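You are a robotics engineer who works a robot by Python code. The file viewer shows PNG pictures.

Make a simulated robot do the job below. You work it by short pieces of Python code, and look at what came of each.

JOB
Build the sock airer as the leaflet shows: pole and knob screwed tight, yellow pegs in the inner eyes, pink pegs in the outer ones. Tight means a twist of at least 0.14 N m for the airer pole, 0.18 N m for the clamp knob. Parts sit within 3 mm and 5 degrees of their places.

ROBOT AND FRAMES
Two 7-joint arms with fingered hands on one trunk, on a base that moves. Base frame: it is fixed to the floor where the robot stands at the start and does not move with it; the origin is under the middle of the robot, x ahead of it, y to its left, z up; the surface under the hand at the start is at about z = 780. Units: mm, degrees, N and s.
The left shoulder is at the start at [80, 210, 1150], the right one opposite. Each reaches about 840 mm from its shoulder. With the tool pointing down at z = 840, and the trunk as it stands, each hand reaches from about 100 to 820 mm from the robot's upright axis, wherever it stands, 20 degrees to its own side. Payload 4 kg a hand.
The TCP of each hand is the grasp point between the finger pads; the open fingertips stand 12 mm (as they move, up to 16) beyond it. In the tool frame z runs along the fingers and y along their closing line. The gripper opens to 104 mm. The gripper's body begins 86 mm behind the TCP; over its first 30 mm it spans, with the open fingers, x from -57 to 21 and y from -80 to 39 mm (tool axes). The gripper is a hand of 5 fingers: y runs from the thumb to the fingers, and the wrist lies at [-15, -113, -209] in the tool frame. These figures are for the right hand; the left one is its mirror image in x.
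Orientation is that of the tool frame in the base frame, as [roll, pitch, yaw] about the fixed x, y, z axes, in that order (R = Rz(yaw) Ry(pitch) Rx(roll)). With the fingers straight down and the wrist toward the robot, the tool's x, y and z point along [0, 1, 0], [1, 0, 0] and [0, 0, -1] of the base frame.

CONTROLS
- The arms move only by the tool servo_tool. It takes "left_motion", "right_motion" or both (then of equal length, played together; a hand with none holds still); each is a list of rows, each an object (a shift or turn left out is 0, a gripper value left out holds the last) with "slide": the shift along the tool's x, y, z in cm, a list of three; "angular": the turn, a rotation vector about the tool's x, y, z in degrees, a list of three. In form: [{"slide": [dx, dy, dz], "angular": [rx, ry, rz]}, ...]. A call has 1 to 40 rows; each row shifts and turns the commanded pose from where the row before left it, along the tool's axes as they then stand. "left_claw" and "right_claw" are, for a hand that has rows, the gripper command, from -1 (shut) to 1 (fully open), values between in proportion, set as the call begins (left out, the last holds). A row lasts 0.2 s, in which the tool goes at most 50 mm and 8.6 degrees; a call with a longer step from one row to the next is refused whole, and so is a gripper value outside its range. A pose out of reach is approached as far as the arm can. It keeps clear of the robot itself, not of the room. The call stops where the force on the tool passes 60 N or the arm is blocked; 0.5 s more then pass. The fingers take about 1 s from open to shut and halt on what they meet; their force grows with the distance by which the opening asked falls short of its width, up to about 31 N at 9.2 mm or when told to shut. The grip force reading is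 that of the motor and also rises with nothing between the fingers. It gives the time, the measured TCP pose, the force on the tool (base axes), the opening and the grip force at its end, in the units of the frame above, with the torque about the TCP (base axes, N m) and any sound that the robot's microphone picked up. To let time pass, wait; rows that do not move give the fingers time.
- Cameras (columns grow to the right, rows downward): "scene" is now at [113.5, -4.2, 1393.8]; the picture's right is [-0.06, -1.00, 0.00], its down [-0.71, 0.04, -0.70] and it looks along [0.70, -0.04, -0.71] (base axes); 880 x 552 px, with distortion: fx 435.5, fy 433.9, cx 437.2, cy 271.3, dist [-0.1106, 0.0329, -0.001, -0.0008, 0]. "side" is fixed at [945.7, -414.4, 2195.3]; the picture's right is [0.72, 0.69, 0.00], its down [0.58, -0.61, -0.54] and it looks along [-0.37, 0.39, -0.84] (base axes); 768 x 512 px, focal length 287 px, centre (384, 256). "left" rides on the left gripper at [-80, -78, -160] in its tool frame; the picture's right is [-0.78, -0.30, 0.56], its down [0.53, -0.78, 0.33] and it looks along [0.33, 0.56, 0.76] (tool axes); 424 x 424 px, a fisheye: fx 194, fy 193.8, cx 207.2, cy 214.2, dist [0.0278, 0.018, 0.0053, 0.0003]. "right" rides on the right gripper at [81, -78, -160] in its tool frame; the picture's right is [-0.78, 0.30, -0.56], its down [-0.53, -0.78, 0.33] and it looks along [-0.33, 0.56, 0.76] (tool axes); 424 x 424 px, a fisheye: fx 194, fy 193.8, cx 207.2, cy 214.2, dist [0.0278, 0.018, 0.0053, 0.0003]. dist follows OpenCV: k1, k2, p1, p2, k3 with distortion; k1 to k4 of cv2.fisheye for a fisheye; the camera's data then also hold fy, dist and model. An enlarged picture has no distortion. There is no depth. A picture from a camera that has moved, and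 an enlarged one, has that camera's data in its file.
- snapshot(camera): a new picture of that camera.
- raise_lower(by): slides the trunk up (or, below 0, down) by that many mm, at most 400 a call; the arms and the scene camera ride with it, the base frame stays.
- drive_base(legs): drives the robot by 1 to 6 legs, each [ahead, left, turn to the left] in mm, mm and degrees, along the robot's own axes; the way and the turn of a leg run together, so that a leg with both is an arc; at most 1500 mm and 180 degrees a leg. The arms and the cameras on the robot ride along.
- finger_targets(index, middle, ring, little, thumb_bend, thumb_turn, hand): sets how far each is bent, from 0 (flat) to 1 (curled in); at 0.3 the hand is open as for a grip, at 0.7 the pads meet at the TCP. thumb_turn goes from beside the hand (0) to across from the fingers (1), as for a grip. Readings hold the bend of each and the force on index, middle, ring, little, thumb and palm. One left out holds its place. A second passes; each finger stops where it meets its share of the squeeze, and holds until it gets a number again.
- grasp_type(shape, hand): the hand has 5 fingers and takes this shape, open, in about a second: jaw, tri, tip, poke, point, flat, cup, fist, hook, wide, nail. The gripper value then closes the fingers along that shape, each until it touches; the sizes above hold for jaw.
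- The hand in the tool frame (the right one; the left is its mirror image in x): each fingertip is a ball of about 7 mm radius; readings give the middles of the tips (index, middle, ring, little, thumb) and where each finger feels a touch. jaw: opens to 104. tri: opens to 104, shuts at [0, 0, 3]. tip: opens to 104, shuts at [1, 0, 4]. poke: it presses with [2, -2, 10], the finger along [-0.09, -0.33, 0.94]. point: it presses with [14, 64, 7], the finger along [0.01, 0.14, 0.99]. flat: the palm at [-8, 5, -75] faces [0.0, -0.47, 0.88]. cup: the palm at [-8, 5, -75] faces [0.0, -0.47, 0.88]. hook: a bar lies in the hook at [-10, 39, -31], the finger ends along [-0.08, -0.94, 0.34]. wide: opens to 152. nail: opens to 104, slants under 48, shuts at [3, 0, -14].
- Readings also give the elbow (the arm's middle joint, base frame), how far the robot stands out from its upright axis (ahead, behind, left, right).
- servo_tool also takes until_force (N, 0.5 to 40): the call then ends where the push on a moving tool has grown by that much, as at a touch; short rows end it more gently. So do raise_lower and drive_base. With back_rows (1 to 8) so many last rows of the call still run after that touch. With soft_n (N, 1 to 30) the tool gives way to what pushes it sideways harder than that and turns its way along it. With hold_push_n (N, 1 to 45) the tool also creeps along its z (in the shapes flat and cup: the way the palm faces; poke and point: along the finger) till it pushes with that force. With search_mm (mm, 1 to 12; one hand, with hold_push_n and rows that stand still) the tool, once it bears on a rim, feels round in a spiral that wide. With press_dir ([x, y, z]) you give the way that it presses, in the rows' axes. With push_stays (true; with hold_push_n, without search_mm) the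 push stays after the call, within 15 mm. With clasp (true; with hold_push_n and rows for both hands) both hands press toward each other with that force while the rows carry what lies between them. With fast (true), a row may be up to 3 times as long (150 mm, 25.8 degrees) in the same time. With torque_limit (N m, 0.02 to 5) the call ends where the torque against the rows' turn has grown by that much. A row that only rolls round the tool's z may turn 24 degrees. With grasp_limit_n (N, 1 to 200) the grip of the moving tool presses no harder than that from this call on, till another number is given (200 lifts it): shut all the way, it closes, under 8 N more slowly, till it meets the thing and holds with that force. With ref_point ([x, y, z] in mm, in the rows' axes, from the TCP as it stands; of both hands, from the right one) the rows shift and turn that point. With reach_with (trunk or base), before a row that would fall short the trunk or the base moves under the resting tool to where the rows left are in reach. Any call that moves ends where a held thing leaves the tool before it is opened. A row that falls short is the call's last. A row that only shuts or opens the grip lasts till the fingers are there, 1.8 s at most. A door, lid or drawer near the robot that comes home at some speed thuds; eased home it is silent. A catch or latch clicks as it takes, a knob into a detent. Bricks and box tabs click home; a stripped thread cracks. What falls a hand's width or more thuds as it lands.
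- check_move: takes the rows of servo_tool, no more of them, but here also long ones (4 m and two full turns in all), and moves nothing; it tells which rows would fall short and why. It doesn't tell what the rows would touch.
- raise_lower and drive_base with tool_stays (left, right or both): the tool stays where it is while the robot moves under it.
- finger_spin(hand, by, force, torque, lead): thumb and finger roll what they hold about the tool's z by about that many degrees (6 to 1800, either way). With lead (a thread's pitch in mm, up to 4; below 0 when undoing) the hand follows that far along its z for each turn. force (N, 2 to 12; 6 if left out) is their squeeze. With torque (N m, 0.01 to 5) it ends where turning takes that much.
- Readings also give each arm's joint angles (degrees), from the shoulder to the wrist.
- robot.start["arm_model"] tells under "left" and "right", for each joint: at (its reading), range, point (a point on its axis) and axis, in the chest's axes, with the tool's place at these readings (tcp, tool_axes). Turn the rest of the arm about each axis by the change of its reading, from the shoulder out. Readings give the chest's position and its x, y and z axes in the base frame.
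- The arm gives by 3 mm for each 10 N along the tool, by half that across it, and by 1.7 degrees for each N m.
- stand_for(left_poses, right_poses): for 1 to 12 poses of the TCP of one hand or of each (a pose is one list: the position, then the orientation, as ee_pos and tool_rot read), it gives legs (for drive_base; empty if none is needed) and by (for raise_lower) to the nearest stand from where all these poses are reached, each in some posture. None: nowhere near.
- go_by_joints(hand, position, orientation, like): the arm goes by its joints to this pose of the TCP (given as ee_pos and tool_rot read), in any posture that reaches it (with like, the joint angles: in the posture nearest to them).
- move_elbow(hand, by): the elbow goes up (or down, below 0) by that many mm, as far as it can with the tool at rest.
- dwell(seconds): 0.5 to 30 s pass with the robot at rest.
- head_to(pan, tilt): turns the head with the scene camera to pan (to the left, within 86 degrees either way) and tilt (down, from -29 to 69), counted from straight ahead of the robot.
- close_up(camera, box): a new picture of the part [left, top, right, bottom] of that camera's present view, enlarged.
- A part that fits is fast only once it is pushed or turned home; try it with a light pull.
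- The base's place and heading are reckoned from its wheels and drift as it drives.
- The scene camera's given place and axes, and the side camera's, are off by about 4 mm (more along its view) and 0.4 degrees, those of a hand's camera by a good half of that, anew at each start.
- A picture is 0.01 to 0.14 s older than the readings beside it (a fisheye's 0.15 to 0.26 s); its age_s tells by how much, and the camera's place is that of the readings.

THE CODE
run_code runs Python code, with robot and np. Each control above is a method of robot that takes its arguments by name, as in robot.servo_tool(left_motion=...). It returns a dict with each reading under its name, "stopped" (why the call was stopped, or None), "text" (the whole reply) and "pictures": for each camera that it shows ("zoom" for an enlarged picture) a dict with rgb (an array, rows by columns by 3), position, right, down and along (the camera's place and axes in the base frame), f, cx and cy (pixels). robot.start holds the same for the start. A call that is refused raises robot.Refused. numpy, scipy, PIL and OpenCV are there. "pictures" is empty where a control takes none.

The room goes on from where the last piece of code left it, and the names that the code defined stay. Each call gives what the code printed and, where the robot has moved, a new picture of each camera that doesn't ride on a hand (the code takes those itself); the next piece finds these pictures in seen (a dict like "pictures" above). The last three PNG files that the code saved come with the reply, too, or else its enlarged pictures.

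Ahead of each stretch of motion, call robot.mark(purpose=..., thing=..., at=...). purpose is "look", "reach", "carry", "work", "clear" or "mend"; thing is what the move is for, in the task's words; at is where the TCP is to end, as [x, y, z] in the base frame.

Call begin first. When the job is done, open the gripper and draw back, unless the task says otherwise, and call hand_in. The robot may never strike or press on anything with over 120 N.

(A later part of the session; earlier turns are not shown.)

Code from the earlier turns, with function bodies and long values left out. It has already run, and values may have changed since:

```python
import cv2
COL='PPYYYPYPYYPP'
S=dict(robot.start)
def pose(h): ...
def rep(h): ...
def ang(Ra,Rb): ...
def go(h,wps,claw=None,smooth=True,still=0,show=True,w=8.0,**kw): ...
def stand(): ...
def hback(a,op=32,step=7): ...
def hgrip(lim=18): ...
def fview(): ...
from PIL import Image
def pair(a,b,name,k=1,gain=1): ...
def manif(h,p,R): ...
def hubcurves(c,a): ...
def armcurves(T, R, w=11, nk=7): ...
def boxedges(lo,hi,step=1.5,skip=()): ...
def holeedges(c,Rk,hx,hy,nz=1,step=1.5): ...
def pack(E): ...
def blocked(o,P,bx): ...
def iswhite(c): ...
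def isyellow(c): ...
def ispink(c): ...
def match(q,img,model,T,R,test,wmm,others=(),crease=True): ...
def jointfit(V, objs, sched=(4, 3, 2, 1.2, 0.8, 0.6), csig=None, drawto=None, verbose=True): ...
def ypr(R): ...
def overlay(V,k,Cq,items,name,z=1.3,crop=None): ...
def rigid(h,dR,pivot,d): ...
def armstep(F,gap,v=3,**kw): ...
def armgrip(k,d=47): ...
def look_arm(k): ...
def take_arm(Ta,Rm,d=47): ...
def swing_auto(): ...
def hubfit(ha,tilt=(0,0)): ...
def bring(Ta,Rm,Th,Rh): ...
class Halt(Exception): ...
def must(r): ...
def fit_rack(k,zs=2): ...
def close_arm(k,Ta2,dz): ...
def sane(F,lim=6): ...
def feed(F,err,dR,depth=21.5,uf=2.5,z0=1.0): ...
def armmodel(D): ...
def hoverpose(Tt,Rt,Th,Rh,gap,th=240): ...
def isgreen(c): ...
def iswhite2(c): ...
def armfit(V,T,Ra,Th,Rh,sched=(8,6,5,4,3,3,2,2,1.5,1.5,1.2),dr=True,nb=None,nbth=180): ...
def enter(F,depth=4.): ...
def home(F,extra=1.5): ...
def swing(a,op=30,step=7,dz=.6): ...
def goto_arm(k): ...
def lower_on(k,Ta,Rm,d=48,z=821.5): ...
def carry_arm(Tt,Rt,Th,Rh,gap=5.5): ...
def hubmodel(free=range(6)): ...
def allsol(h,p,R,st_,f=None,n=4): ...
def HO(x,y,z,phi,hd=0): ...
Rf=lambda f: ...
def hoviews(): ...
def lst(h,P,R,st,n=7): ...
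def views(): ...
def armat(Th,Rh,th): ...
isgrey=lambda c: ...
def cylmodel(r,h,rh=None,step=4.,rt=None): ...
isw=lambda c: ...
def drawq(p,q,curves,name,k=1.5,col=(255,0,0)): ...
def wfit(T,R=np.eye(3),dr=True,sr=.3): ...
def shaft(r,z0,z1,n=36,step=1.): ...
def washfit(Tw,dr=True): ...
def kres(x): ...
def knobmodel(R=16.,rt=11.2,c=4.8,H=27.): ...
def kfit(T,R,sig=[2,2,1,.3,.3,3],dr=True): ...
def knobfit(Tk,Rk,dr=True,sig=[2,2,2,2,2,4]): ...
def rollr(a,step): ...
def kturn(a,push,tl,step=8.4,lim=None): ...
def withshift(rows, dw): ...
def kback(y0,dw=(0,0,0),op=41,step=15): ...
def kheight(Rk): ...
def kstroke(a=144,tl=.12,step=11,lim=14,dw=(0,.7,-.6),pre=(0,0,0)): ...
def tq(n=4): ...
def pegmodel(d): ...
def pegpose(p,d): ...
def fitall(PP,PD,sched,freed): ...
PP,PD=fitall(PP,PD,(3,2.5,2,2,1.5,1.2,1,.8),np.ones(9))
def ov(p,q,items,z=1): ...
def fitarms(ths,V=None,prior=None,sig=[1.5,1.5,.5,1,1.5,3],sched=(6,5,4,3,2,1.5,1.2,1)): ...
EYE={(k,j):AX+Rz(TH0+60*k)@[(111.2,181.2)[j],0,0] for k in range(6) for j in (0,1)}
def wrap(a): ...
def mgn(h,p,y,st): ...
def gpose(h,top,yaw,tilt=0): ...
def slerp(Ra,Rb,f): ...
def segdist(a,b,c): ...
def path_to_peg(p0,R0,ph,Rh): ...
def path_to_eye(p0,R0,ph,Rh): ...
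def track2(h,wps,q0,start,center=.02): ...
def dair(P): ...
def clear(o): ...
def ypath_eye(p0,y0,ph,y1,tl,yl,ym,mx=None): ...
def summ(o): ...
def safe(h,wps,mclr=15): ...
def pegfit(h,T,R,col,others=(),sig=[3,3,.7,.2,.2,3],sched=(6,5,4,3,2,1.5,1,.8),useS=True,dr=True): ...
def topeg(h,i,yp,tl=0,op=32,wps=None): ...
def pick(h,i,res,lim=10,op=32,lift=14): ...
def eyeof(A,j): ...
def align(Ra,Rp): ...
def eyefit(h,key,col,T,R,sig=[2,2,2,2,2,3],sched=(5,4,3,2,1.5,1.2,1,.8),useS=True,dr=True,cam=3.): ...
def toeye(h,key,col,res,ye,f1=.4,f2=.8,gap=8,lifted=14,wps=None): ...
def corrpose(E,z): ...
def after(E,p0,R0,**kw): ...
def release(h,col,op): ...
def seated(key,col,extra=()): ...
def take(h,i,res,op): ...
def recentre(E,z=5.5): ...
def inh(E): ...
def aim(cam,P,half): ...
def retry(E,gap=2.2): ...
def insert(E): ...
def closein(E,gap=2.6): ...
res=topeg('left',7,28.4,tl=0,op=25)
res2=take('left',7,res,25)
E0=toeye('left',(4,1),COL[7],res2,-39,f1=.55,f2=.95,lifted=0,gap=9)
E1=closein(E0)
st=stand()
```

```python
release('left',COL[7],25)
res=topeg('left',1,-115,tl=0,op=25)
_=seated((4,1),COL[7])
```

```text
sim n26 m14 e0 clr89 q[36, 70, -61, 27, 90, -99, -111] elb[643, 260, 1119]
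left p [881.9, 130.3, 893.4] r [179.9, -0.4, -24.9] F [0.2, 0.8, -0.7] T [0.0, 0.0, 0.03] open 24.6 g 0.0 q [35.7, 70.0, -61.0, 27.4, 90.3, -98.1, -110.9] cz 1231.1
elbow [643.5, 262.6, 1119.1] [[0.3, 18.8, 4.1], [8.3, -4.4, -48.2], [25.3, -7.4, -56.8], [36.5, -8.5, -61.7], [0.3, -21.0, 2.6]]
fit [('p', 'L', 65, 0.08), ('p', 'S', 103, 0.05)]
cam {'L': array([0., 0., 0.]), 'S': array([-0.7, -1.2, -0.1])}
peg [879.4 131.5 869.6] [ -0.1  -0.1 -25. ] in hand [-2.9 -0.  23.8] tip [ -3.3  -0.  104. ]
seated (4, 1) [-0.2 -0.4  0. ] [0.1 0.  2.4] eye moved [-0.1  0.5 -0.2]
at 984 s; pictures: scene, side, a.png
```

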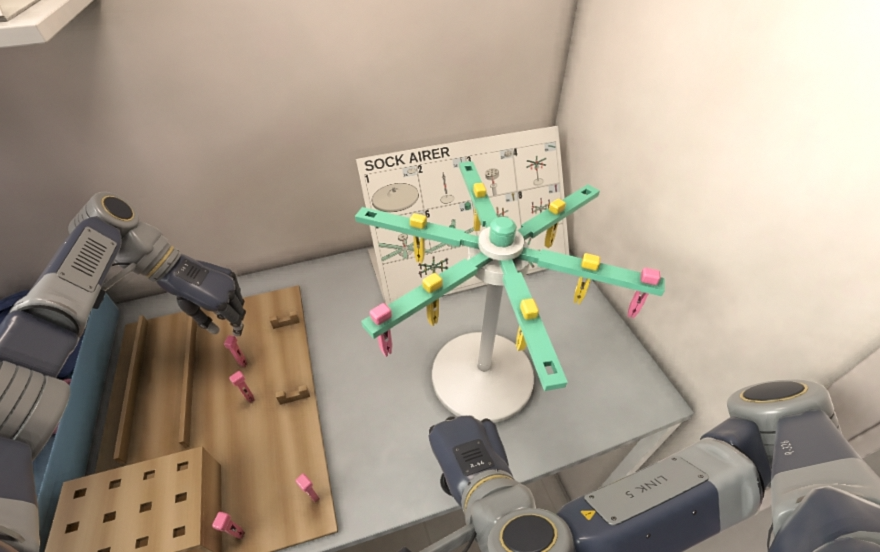

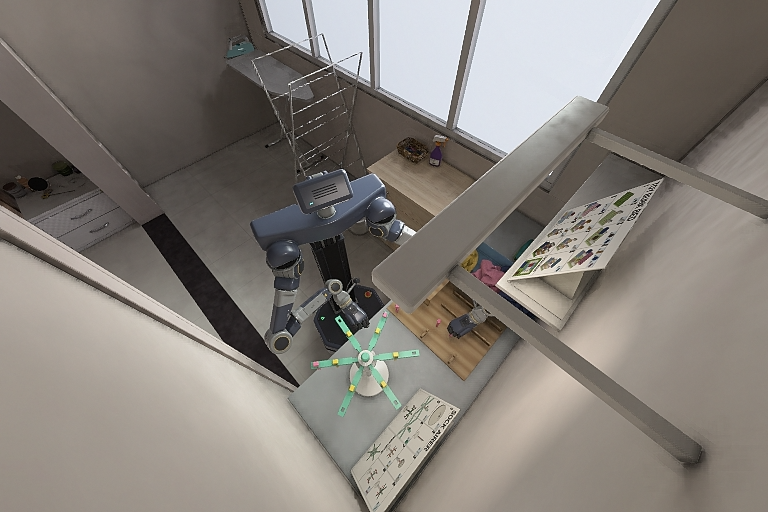

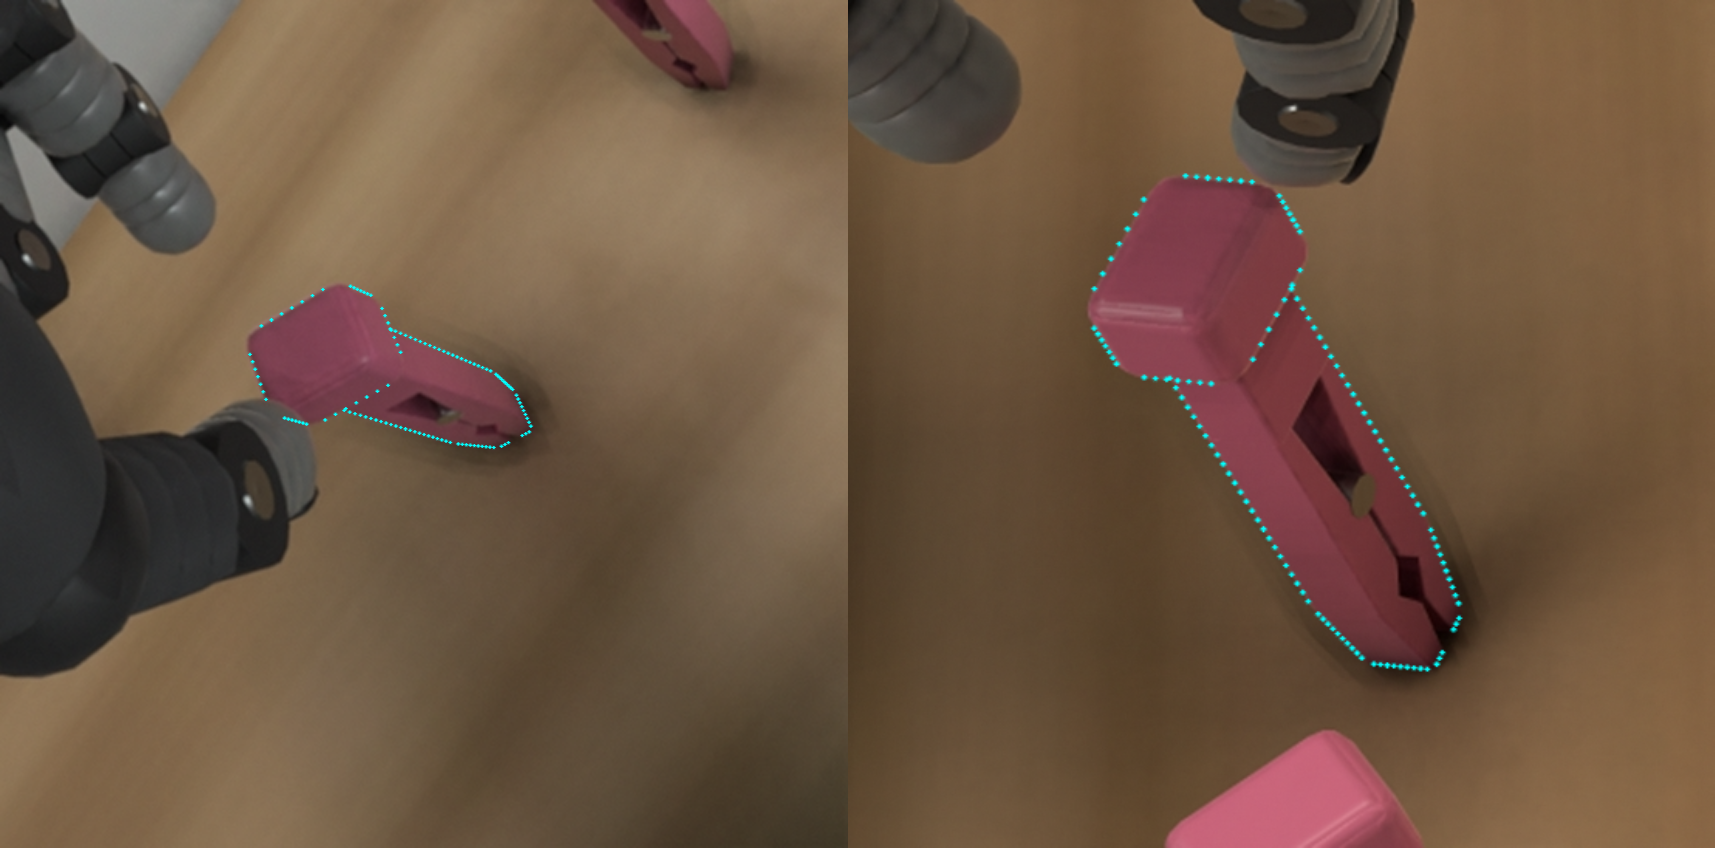

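```python
res2=take('left',1,res,25)
def w31(pl,Rl,ph,Rn):
    m=np.array([690,10,1205.]); top=pl+[0,0,108]; u=(m-ph)*[1,1,0]; u/=np.linalg.norm(u)
    return [(pl+[0,0,32],Rl,14),(top,Rl,30),(.6*top+.4*m,slerp(Rl,Rn,.6),42),(m,slerp(Rl,Rn,.9),42),(np.array([ph[0],ph[1],1216])+u*28,Rn,42),(ph+[0,0,12],Rn,20),(ph,Rn,7)]
E0=toeye('left',(3,1),COL[1],res2,-99,lifted=0,gap=9,wps=w31)
E1=closein(E0)
```

```text
move [ -2.5   0.1 -25.6] -0.1
grip 10.8 [8.7, 0.1, 0.0, 0.0, 8.6, 0.0] [[-1.0, 6.7, 3.7], None, None, None, [-0.6, -8.4, 3.3]]
fit [('p', 'L', 79, 0.05), ('p', 'S', 70, 0.05)]
cam {'L': array([ 0.,  0., -0.]), 'S': array([-0.7, -1.3, -0.6])}
peg [878.9 129.5 870.1] [  1.9   0.5 -25.7] in hand [ 0.3  0.3 -2.2] tip [-1.  -2.6 78. ]
sim n29 m9 e0 clr150 q[3, 92, -56, 97, 89, -85, 10] elb[686, 101, 1232]
left p [547.6, -246.4, 1188.0] r [178.0, -0.6, -8.2] F [0.2, 0.3, 0.6] T [0.01, 0.02, 0.01] open 10.7 g 9.9 q [7.7, 100.5, -64.4, 96.0, 96.9, -75.4, 9.8] cz 1230.6
elbow [684.0, 126.8, 1275.2] [8.6, 0.1, 0.0, 0.0, 8.6, 0.1]
fit [('p', 'L', 67, 0.06), ('p', 'L2', 66, 0.04), ('p', 'S', 97, 0.03), ('p', 'S2', 49, 0.02), ('a', 'L', 78, 0.07), ('a', 'L2', 82, 0.07), ('a', 'S', 96, 0.11), ('a', 'S2', 60, 0.1)]
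cam {'L': array([ 0. , -0.3,  2.1]), 'L2': array([ 0.2, -0.6,  1.5]), 'S': array([-0.1,  0. , -0.1]), 'S2': array([-0. ,  0.1, -0.1])}
tip-eye (long,short,up) [ 2.9 -1.2 10.2] at eye level [ 2.9 -1.2] peg rel [ 0.4 -0.1 -0.3] head gap 76.4 sd [0.5 0.6 0.8]
fit [('p', 'L', 64, 0.05), ('p', 'L2', 58, 0.09), ('p', 'S', 93, 0.04), ('p', 'S2', 60, 0.03), ('a', 'L', 62, 0.09), ('a', 'L2', 61, 0.13), ('a', 'S', 99, 0.11), ('a', 'S2', 56, 0.1)]
cam {'L': array([-0.1, -1.1,  1.2]), 'L2': array([-0.4, -0.7,  3.2]), 'S': array([-0.3, -0. ,  0. ]), 'S2': array([-0.1, -0.1, -0. ])}
tip-eye (long,short,up) [-0.3  1.4  3.6] at eye level [-0.3  1.4] peg rel [ 0.3 -0.1 -1.2] head gap 69.8 sd [0.6 0.6 0.8]
at 995 s; pictures: scene, side, a.png
```

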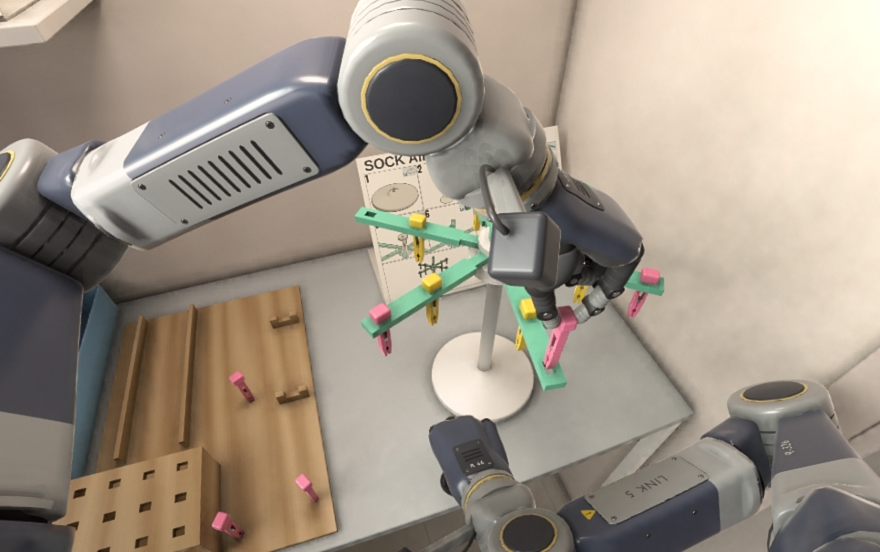

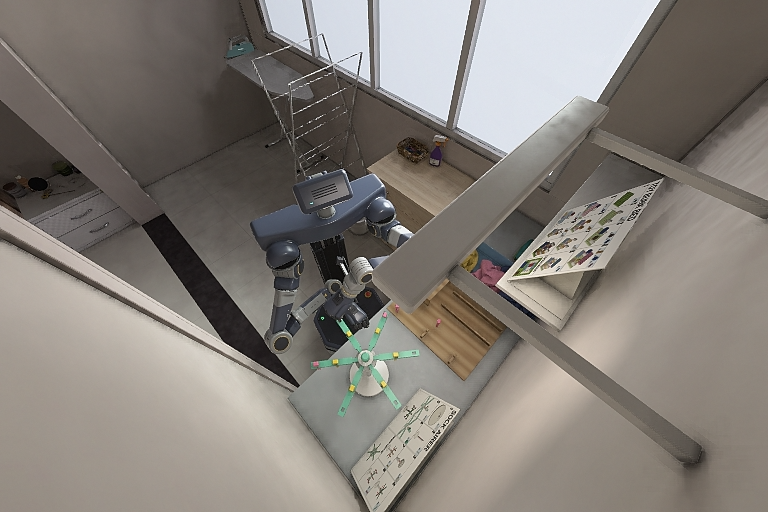

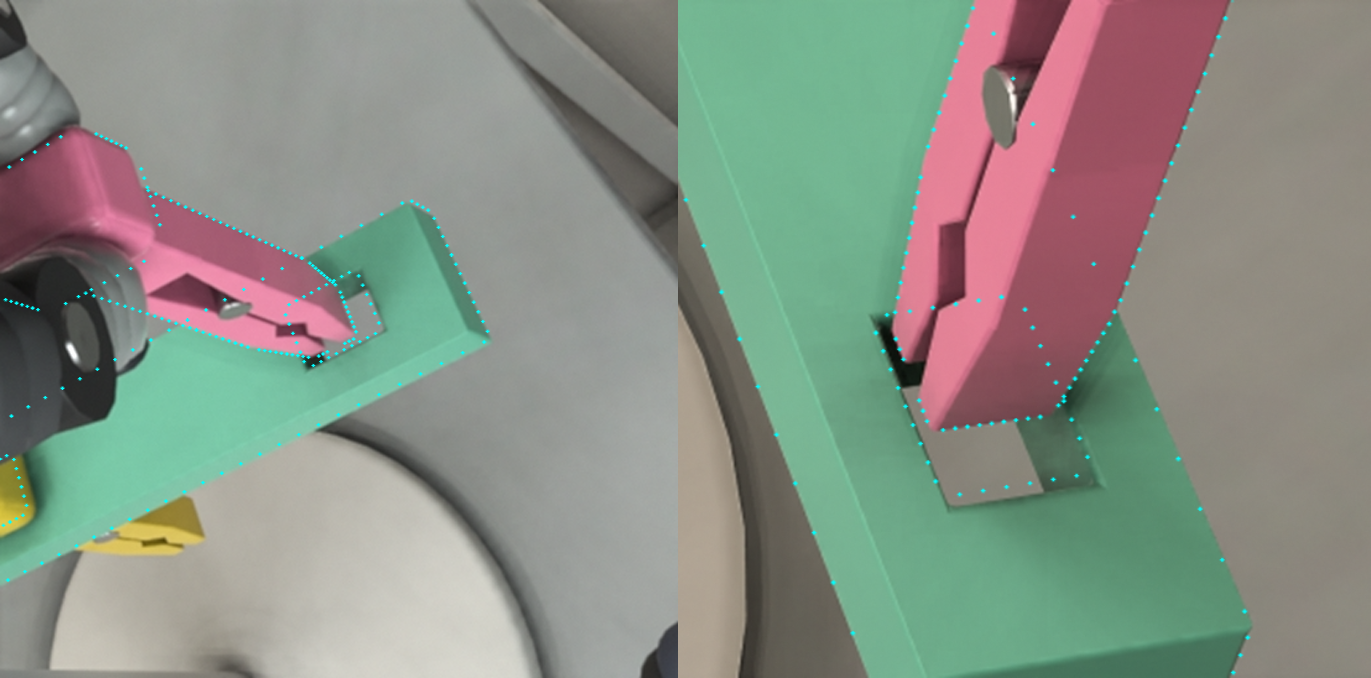

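```python
E2=insert(E1); print(S['left_elbow'])
```

```text
left p [544.9, -246.3, 1110.4] r [177.5, -0.4, -7.2] F [1.1, 0.7, 2.1] T [-0.02, 0.01, -0.04] open 10.7 g 10.3 q [10.3, 92.8, -73.4, 103.4, 88.0, -66.8, 12.8] cz 1228.6
[8.8, 0.0, 0.0, 0.0, 8.9, 0.0] [[-0.4, 7.1, 3.4], None, None, None, [-0.6, -8.2, 2.6]] []
fit [('p', 'L', 64, 0.06), ('p', 'L2', 68, 0.05), ('p', 'S', 67, 0.06), ('p', 'S2', 30, 0.02), ('a', 'L', 47, 0.07), ('a', 'L2', 39, 0.08), ('a', 'S', 43, 0.1), ('a', 'S2', 23, 0.04)]
cam {'L': array([-0.4,  0.6,  1.5]), 'L2': array([-0.2,  0.3,  1.1]), 'S': array([ 0.1, -0. ,  0.1]), 'S2': array([0.1, 0. , 0. ])}
tip-eye (long,short,up) [ -0.3   0.3 -66.1] at eye level [-0.5  0.4] peg rel [-0.1 -0.2  0.2] head gap 0.1 sd [0.5 0.6 0.9]
[688.7, 143.1, 1235.8]
at 1001 s; pictures: scene, side, a.png
```

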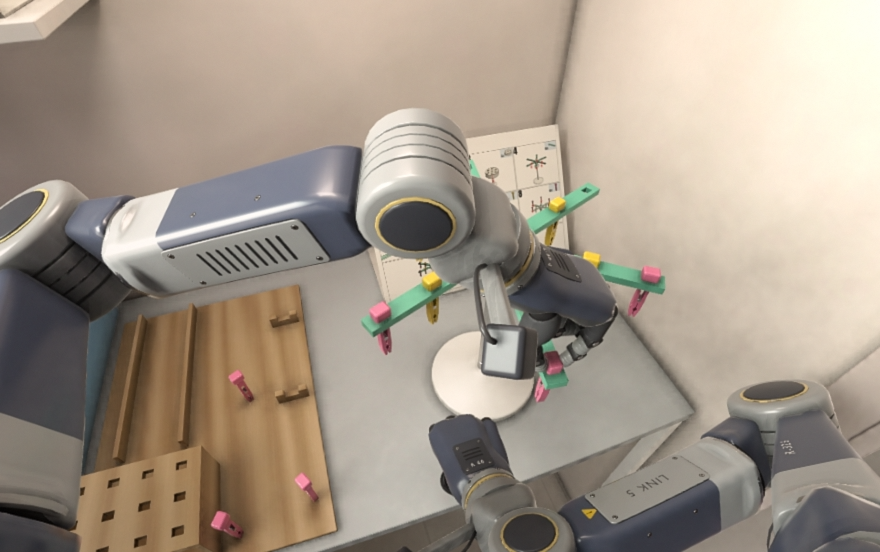

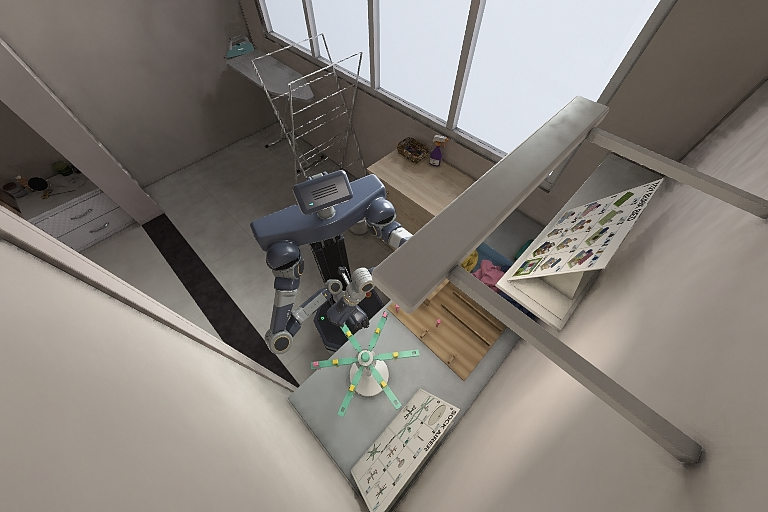

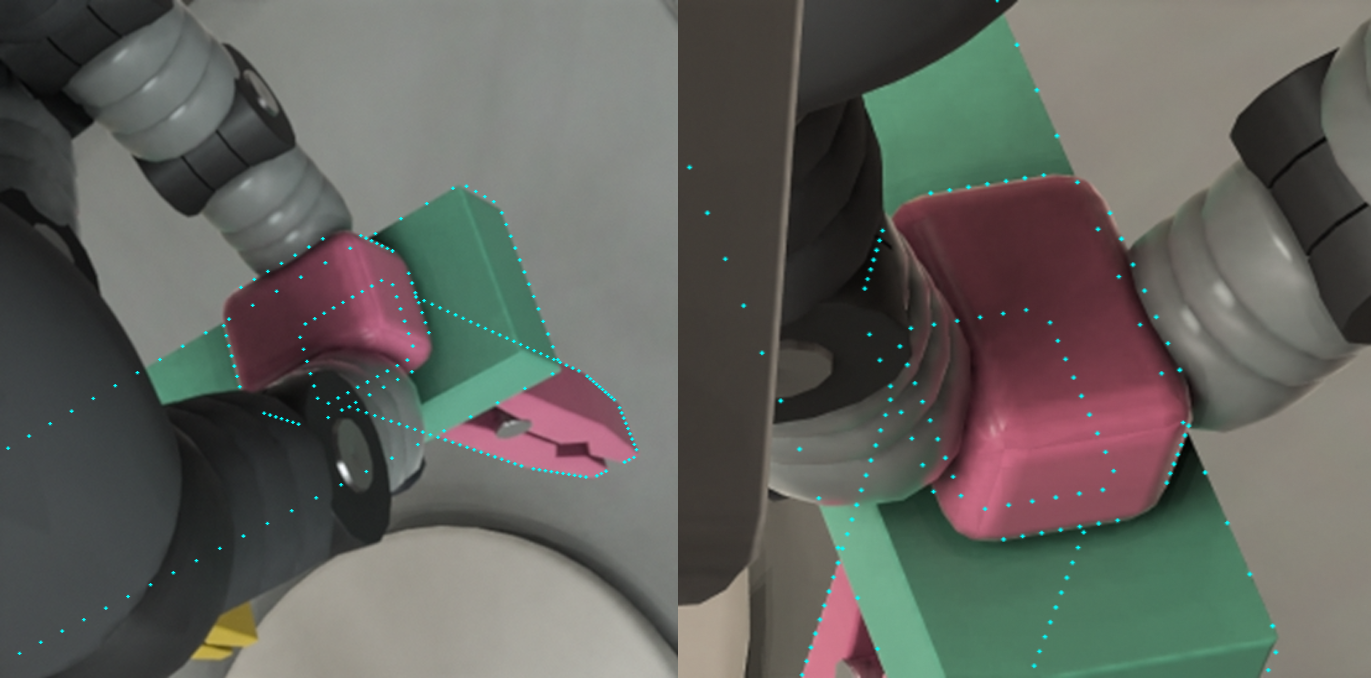

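```python
release('left',COL[1],25)
res=topeg('left',0,26,tl=0,op=25)
_=seated((3,1),COL[1])
```

```text
sim n27 m19 e0 clr36 q[62, 61, -96, 105, 24, -88, 85] elb[555, 353, 1086]
left p [806.2, 124.6, 894.6] r [-180.0, 0.0, 116.0] F [-0.1, 0.3, -0.3] T [0.0, 0.0, 0.0] open 23.7 g 0.0 q [59.3, 73.0, -104.6, 104.1, 32.1, -82.4, 95.6] cz 1229.5
elbow [583.8, 361.7, 1142.5] [[-0.1, 20.3, 4.3], [9.7, -4.1, -46.8], [24.8, -6.6, -54.9], [36.0, -8.5, -61.9], [0.4, -20.2, 3.4]]
fit [('p', 'L', 38, 0.07), ('p', 'S', 69, 0.06)]
cam {'L': array([-0.,  0., -0.]), 'S': array([ 0.3, -0.5,  0. ])}
peg [802.9 122.6 869.6] [ -0.   -0.1 -65.3] in hand [-0.3 -3.8 25. ] tip [ -0.5  -3.8 105.2]
seated (3, 1) [-0.2 -0.1 -0.7] [-0.  -0.3 -0.1] eye moved [0.1 0.1 0.2]
at 1008 s; pictures: scene, side, a.png
```

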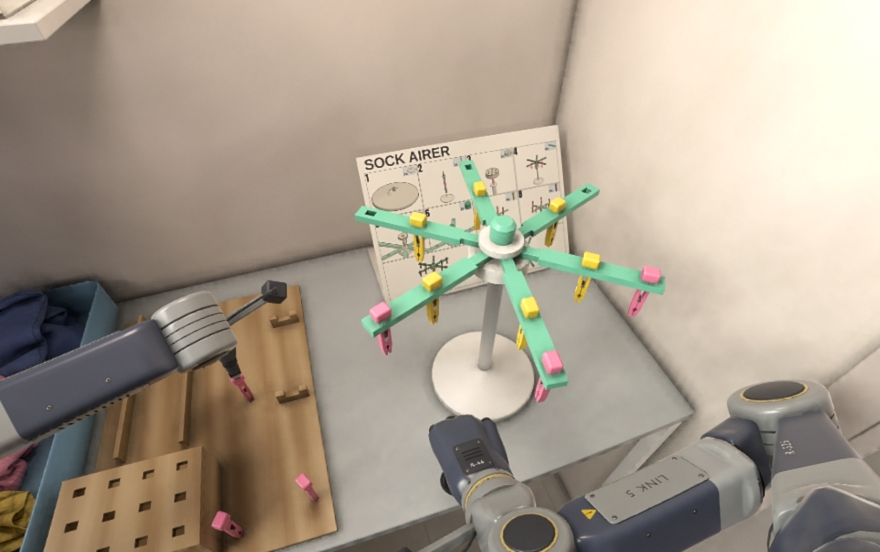

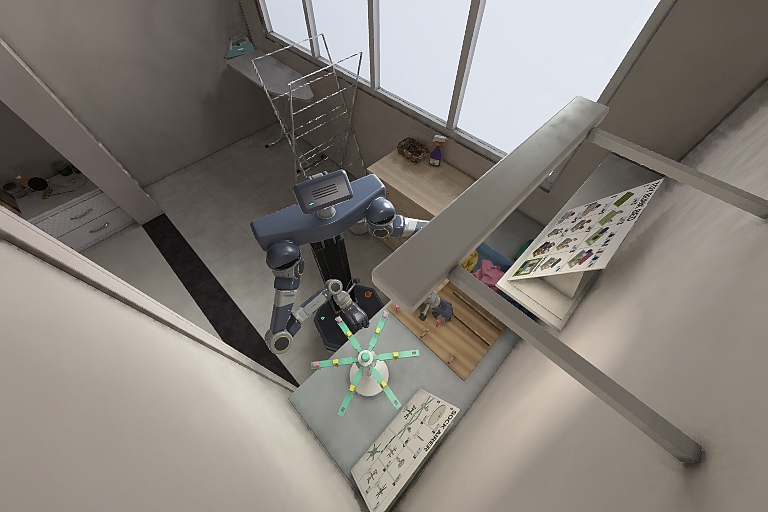

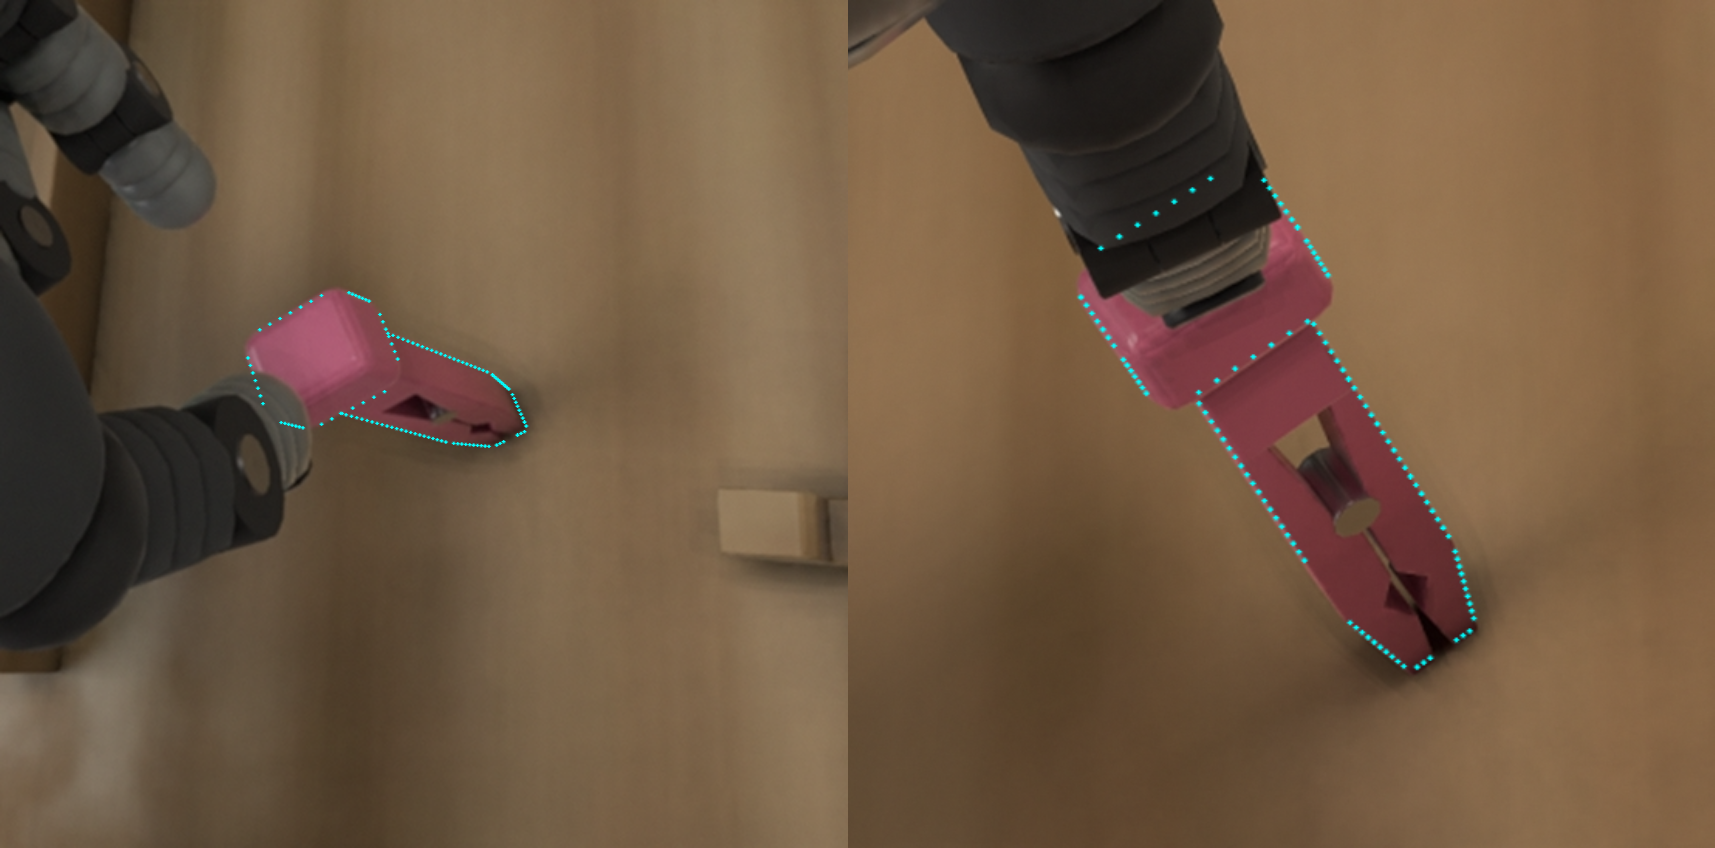

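```python
res2=take('left',0,res,25)
E0=toeye('left',(1,1),COL[0],res2,-39,f1=.4,f2=.8,lifted=0,gap=9)
E1=closein(E0)
```

```text
move [ -2.6  -1.1 -26.8] -1.3
grip 11.6 [9.0, 0.0, 0.0, 0.0, 9.1, 0.1] [[-0.9, 5.9, 3.6], None, None, None, [-0.3, -8.6, 3.3]]
fit [('p', 'L', 32, 0.08), ('p', 'S', 34, 0.06)]
cam {'L': array([-0.,  0., -0.]), 'S': array([ 0.3, -0.8,  0.1])}
peg [803.8 122.8 869.7] [ -0.6  -0.5 -66.1] in hand [ 1.6  0.1 -2. ] tip [ 0.9 -0.6 78.2]
sim n24 m17 e0 clr60 q[20, 94, -57, 75, 66, -89, 26] elb[684, 192, 1234]
left p [836.9, -134.2, 1189.1] r [179.5, -0.7, 52.1] F [-0.6, -0.7, -0.2] T [0.02, 0.0, 0.0] open 11.6 g 9.9 q [24.5, 101.1, -68.1, 76.1, 76.5, -81.4, 29.3] cz 1228.3
elbow [679.9, 214.5, 1277.7] [8.9, 0.1, 0.0, 0.0, 8.9, 0.0]
fit [('p', 'L', 71, 0.04), ('p', 'L2', 73, 0.04), ('p', 'S', 83, 0.05), ('p', 'S2', 41, 0.03), ('a', 'L', 60, 0.08), ('a', 'L2', 64, 0.08), ('a', 'S', 91, 0.16), ('a', 'S2', 75, 0.19)]
cam {'L': array([1.1, 0.8, 1.2]), 'L2': array([1. , 0.8, 1.8]), 'S': array([-0.1,  0.1, -0.1]), 'S2': array([0. , 0.1, 0. ])}
tip-eye (long,short,up) [-0.5 -1.8 10.7] at eye level [-0.5 -1.8] peg rel [-0.5  0.2 -0.1] head gap 76.9 sd [0.7 0.4 0.5]
fit [('p', 'L', 63, 0.06), ('p', 'L2', 62, 0.05), ('p', 'S', 66, 0.07), ('p', 'S2', 37, 0.04), ('a', 'L', 56, 0.05), ('a', 'L2', 61, 0.1), ('a', 'S', 93, 0.15), ('a', 'S2', 74, 0.17)]
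cam {'L': array([ 1.2, -0.3,  2.1]), 'L2': array([ 1.4, -0.3,  2. ]), 'S': array([-0.1,  0.2, -0.1]), 'S2': array([-0. ,  0.2, -0. ])}
tip-eye (long,short,up) [-0.1 -3.   2.6] at eye level [-0.1 -3. ] peg rel [-2.7  0.1  1.8] head gap 68.8 sd [0.7 0.4 0.5]
at 1018 s; pictures: scene, side, a.png
```

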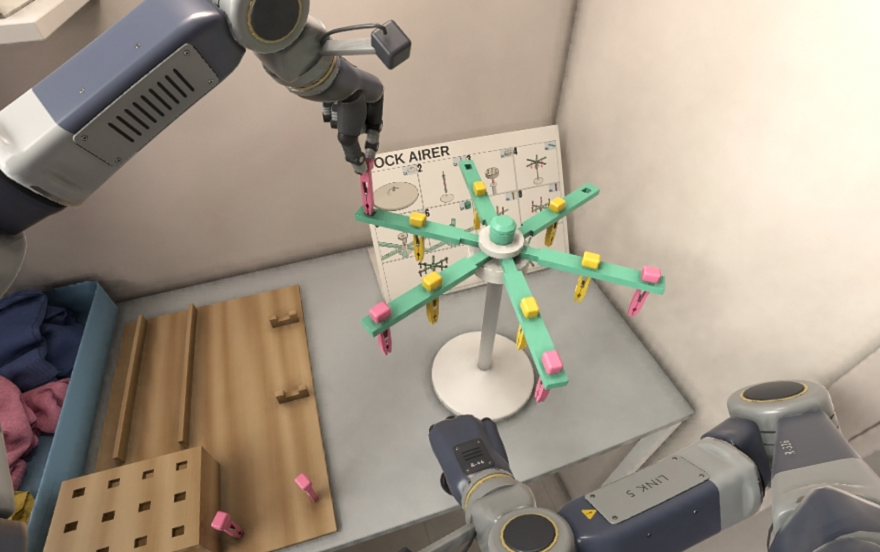

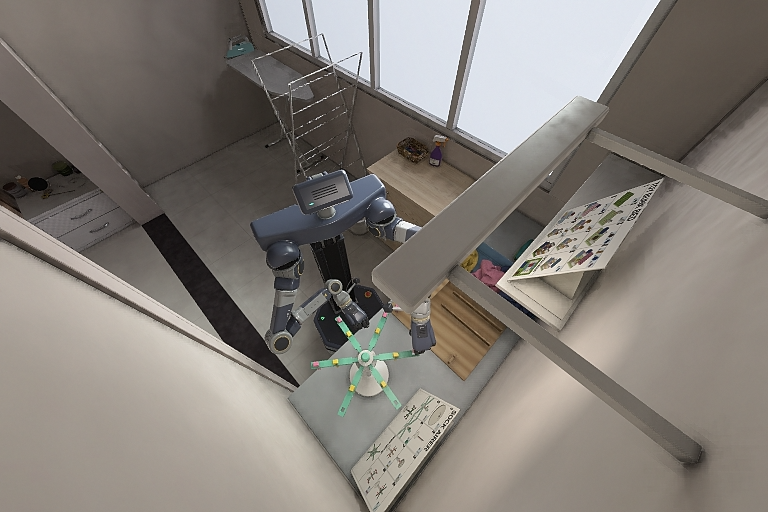

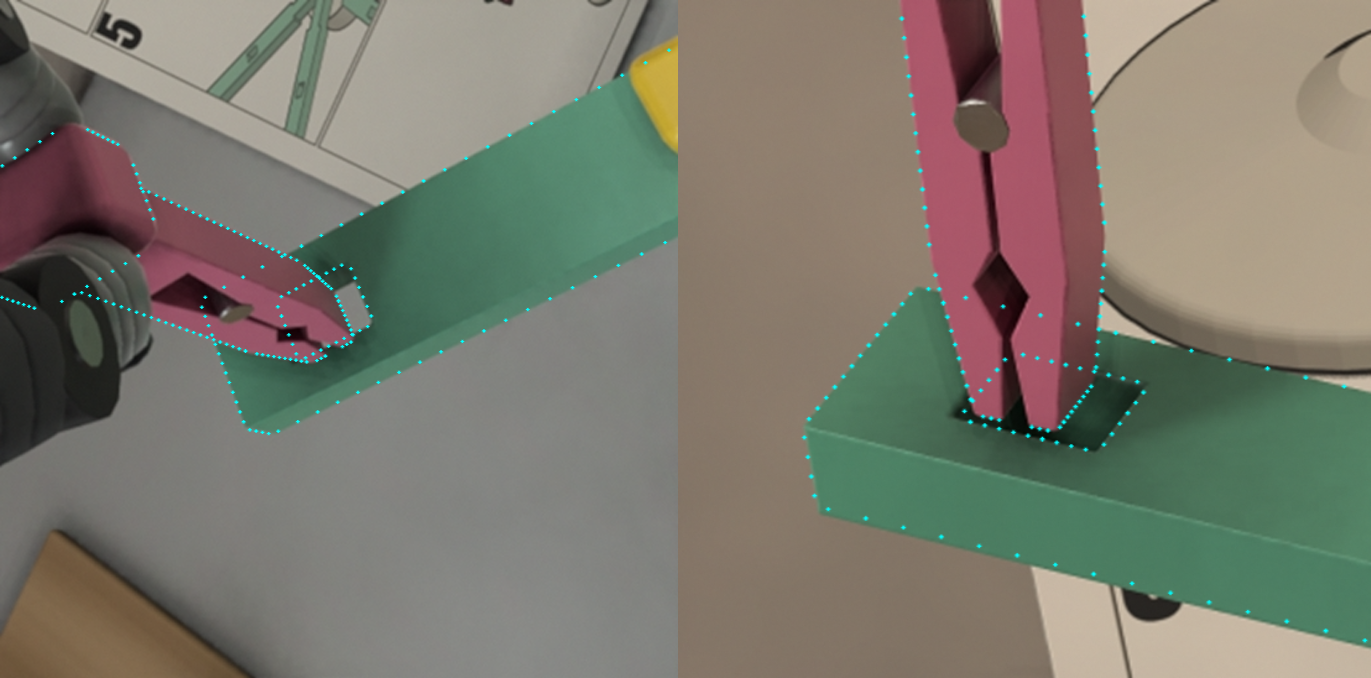

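```python
rep('left'); print(S['left_finger forces'],S['left_fingertips'])
pl,Rl=pose('left'); print('in hand',(Rl.T@(E1['T']-pl)).round(1),(Rl.T@(E1['tip']-pl)).round(1), E0['tip'],E1['tip'],E0['e'],E1['e'])
E1b=eyefit('left',(1,1),COL[0],E1['T'],E1['R'])
```

```text
left p [837.3, -133.3, 1180.3] r [179.5, -0.7, 52.1] F [-0.4, 0.8, -0.4] T [-0.04, 0.06, 0.01] open 9.3 g 9.7 q [24.6, 100.1, -68.6, 76.5, 75.8, -80.7, 29.5] cz 1228.3
[8.6, 0.1, 0.0, 0.0, 8.6, 0.1] [[-1.3, 10.0, 3.8], [7.3, -2.0, -58.1], [25.0, -4.9, -65.5], [37.4, -5.0, -71.0], [-0.6, -12.7, 2.3]]
in hand [ 1.6  1.7 -3. ] [ 0.5 -2.8 77.1] [ 837.8 -131.4 1111.3] [ 836.5 -130.8 1103.2] [ 838.8 -132.9 1100.7] [ 838.8 -132.8 1100.6]
fit [('p', 'L', 69, 0.06), ('p', 'L2', 71, 0.06), ('p', 'S', 67, 0.05), ('p', 'S2', 39, 0.04), ('a', 'L', 58, 0.06), ('a', 'L2', 59, 0.1), ('a', 'S', 90, 0.14), ('a', 'S2', 73, 0.16)]
cam {'L': array([ 1.2, -0.4,  2.4]), 'L2': array([ 1.3, -0.4,  2.2]), 'S': array([-0.1,  0.1, -0.1]), 'S2': array([-0. ,  0.1, -0. ])}
tip-eye (long,short,up) [-0.1 -3.   2.5] at eye level [-0.1 -3. ] peg rel [-2.8  0.1  2.4] head gap 68.7 sd [0.6 0.4 0.5]
at 1018 s; pictures: a.png
```

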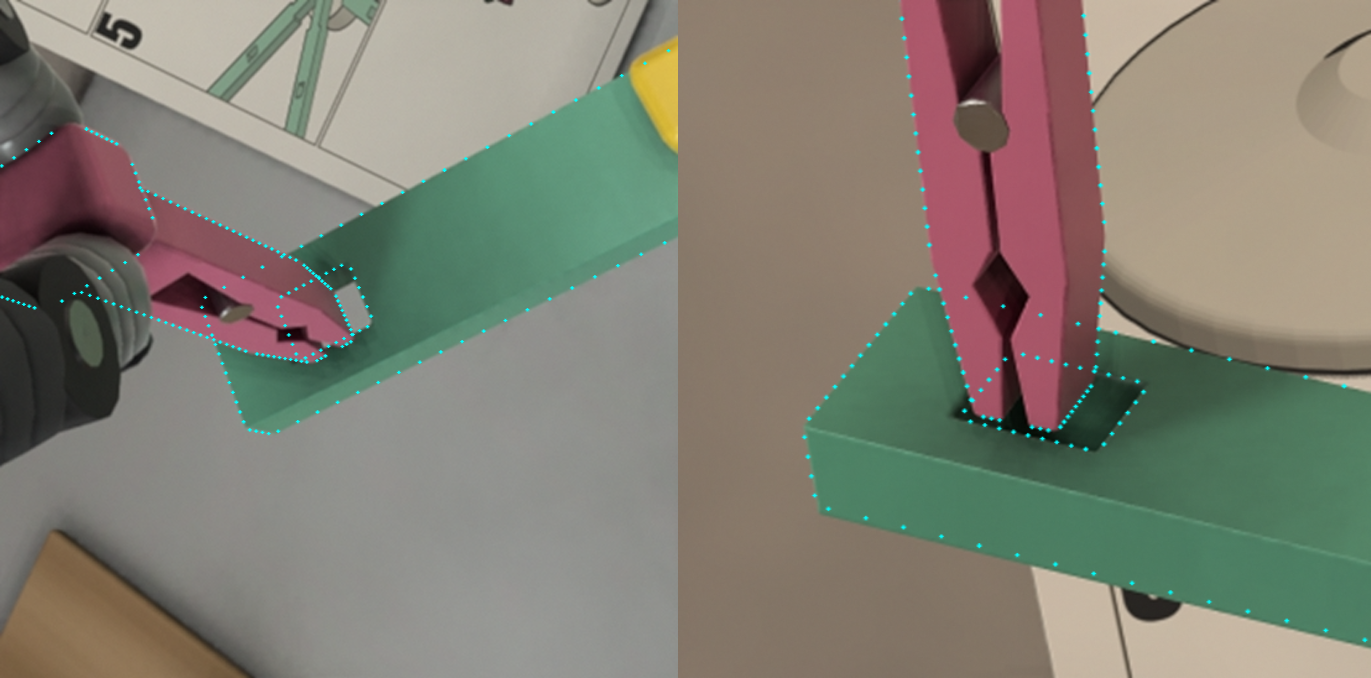

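```python
pl,Rl=pose('left')
a=aim('left',pl+[0,0,-3],32); b=aim('scene',pl+[0,0,-3],22)
ia=cv2.resize(a['rgb'],(700,700),interpolation=cv2.INTER_CUBIC); ib=cv2.resize(b['rgb'],None,fx=700/b['rgb'].shape[0],fy=700/b['rgb'].shape[0],interpolation=cv2.INTER_CUBIC)
Image.fromarray(np.concatenate([ia,ib],1)).save('a.png')
print({k:v for k,v in S.items() if k.startswith('left')})
```

```text
{'left_ee_pos': [837.3, -133.3, 1180.3], 'left_tool_rot': [179.5, -0.7, 52.1], 'left_contact_force': [-0.4, 0.8, -0.4], 'left_wrist_torque': [-0.04, 0.06, 0.01], 'left_opening': 9.3, 'left_grasp_force': 9.7, 'left_shape': 'tip', 'left_bend': [0.65, 1.0, 1.0, 1.0, 0.65, 1.0], 'left_finger forces': [8.6, 0.1, 0.0, 0.0, 8.6, 0.1], 'left_fingertips': [[-1.3, 10.0, 3.8], [7.3, -2.0, -58.1], [25.0, -4.9, -65.5], [37.4, -5.0, -71.0], [-0.6, -12.7, 2.3]], 'left_joint angles': [24.6, 100.1, -68.6, 76.5, 75.8, -80.7, 29.5], 'left_elbow': [676.7, 215.3, 1274.0], 'left_mean force': [0.22, 0.23, 0.09], "left joints allow a turn about the tool's z of": [90.0, -90.0], 'left_touch': [[-0.7, 7.3, 3.6], None, None, None, [-1.6, -7.9, 2.8]]}
at 1018 s; pictures: a.png
```

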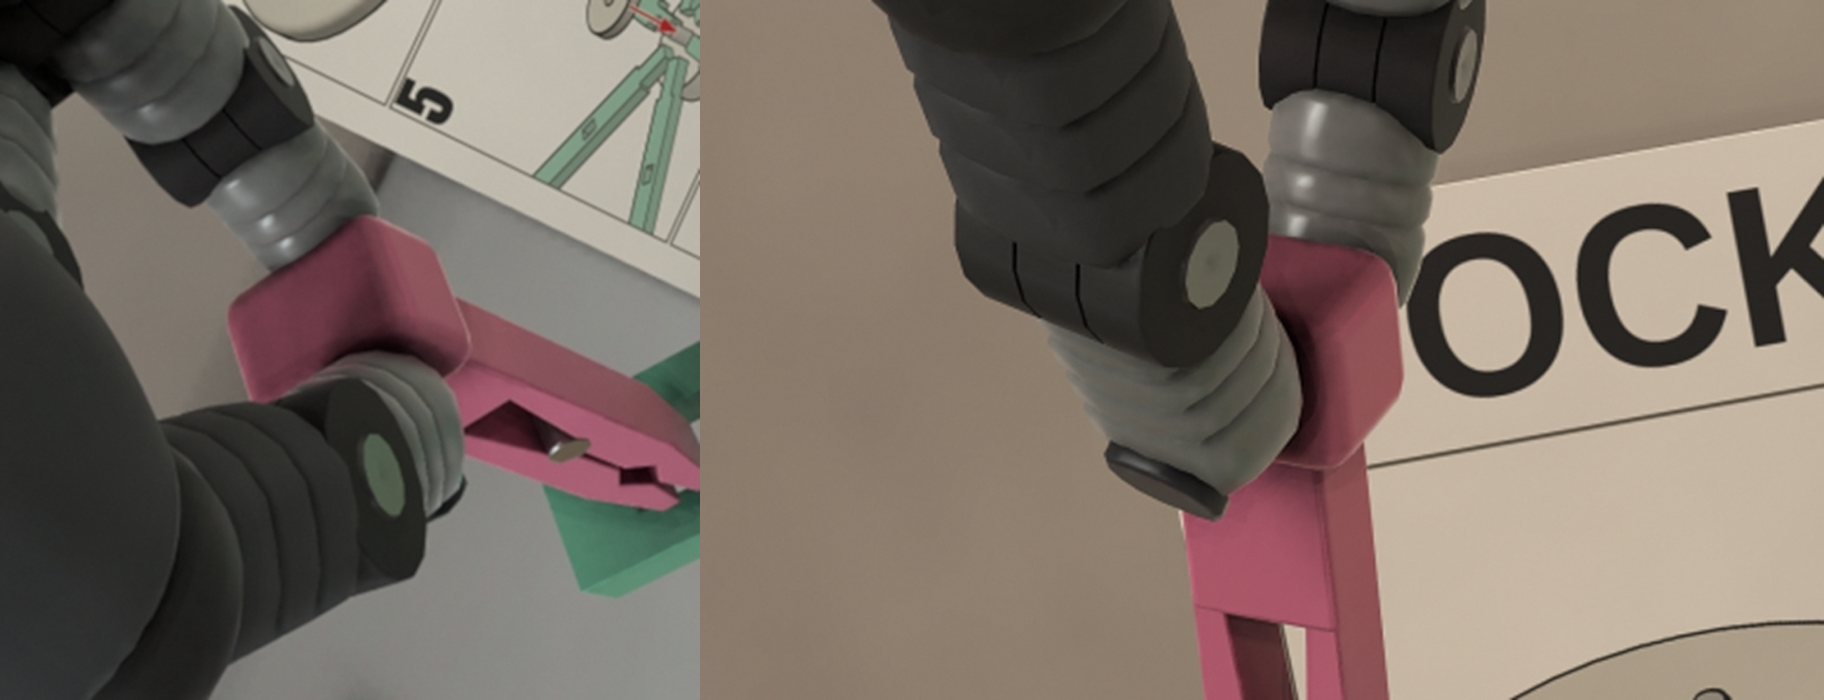

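```python
p0,R0=pose('left'); p1,R1,dR,d=corrpose(E1b,2.6); print((p1-p0).round(1),ang(R0,R1))
must(go('left',[(p1,R1,2)],claw=-1,w=1.3,smooth=False,still=1))
E1=after(E1b,p0,R0)
```

```text
[-0.3  0.1  0.1] 3.1170045545097165
left p [837.7, -133.9, 1181.2] r [176.7, -0.7, 50.0] F [0.2, 0.0, 0.1] T [0.0, -0.01, -0.02] open 9.4 g 9.5 q [26.4, 98.9, -67.8, 79.2, 74.8, -78.3, 28.4] cz 1228.3
fit [('p', 'L', 50, 0.07), ('p', 'L2', 73, 0.08), ('p', 'S', 75, 0.08), ('p', 'S2', 41, 0.06), ('a', 'L', 34, 0.12), ('a', 'L2', 50, 0.09), ('a', 'S', 82, 0.12), ('a', 'S2', 73, 0.11)]
cam {'L': array([0.2, 0.3, 1.8]), 'L2': array([0.7, 0.3, 0.8]), 'S': array([-0.1, -0.1,  0.1]), 'S2': array([ 0. , -0.1,  0.1])}
tip-eye (long,short,up) [ 0.5 -2.   5.3] at eye level [ 0.5 -2. ] peg rel [0.1 0.5 1.3] head gap 71.5 sd [0.7 0.4 0.5]
at 1019 s; pictures: scene, side, a.png
```

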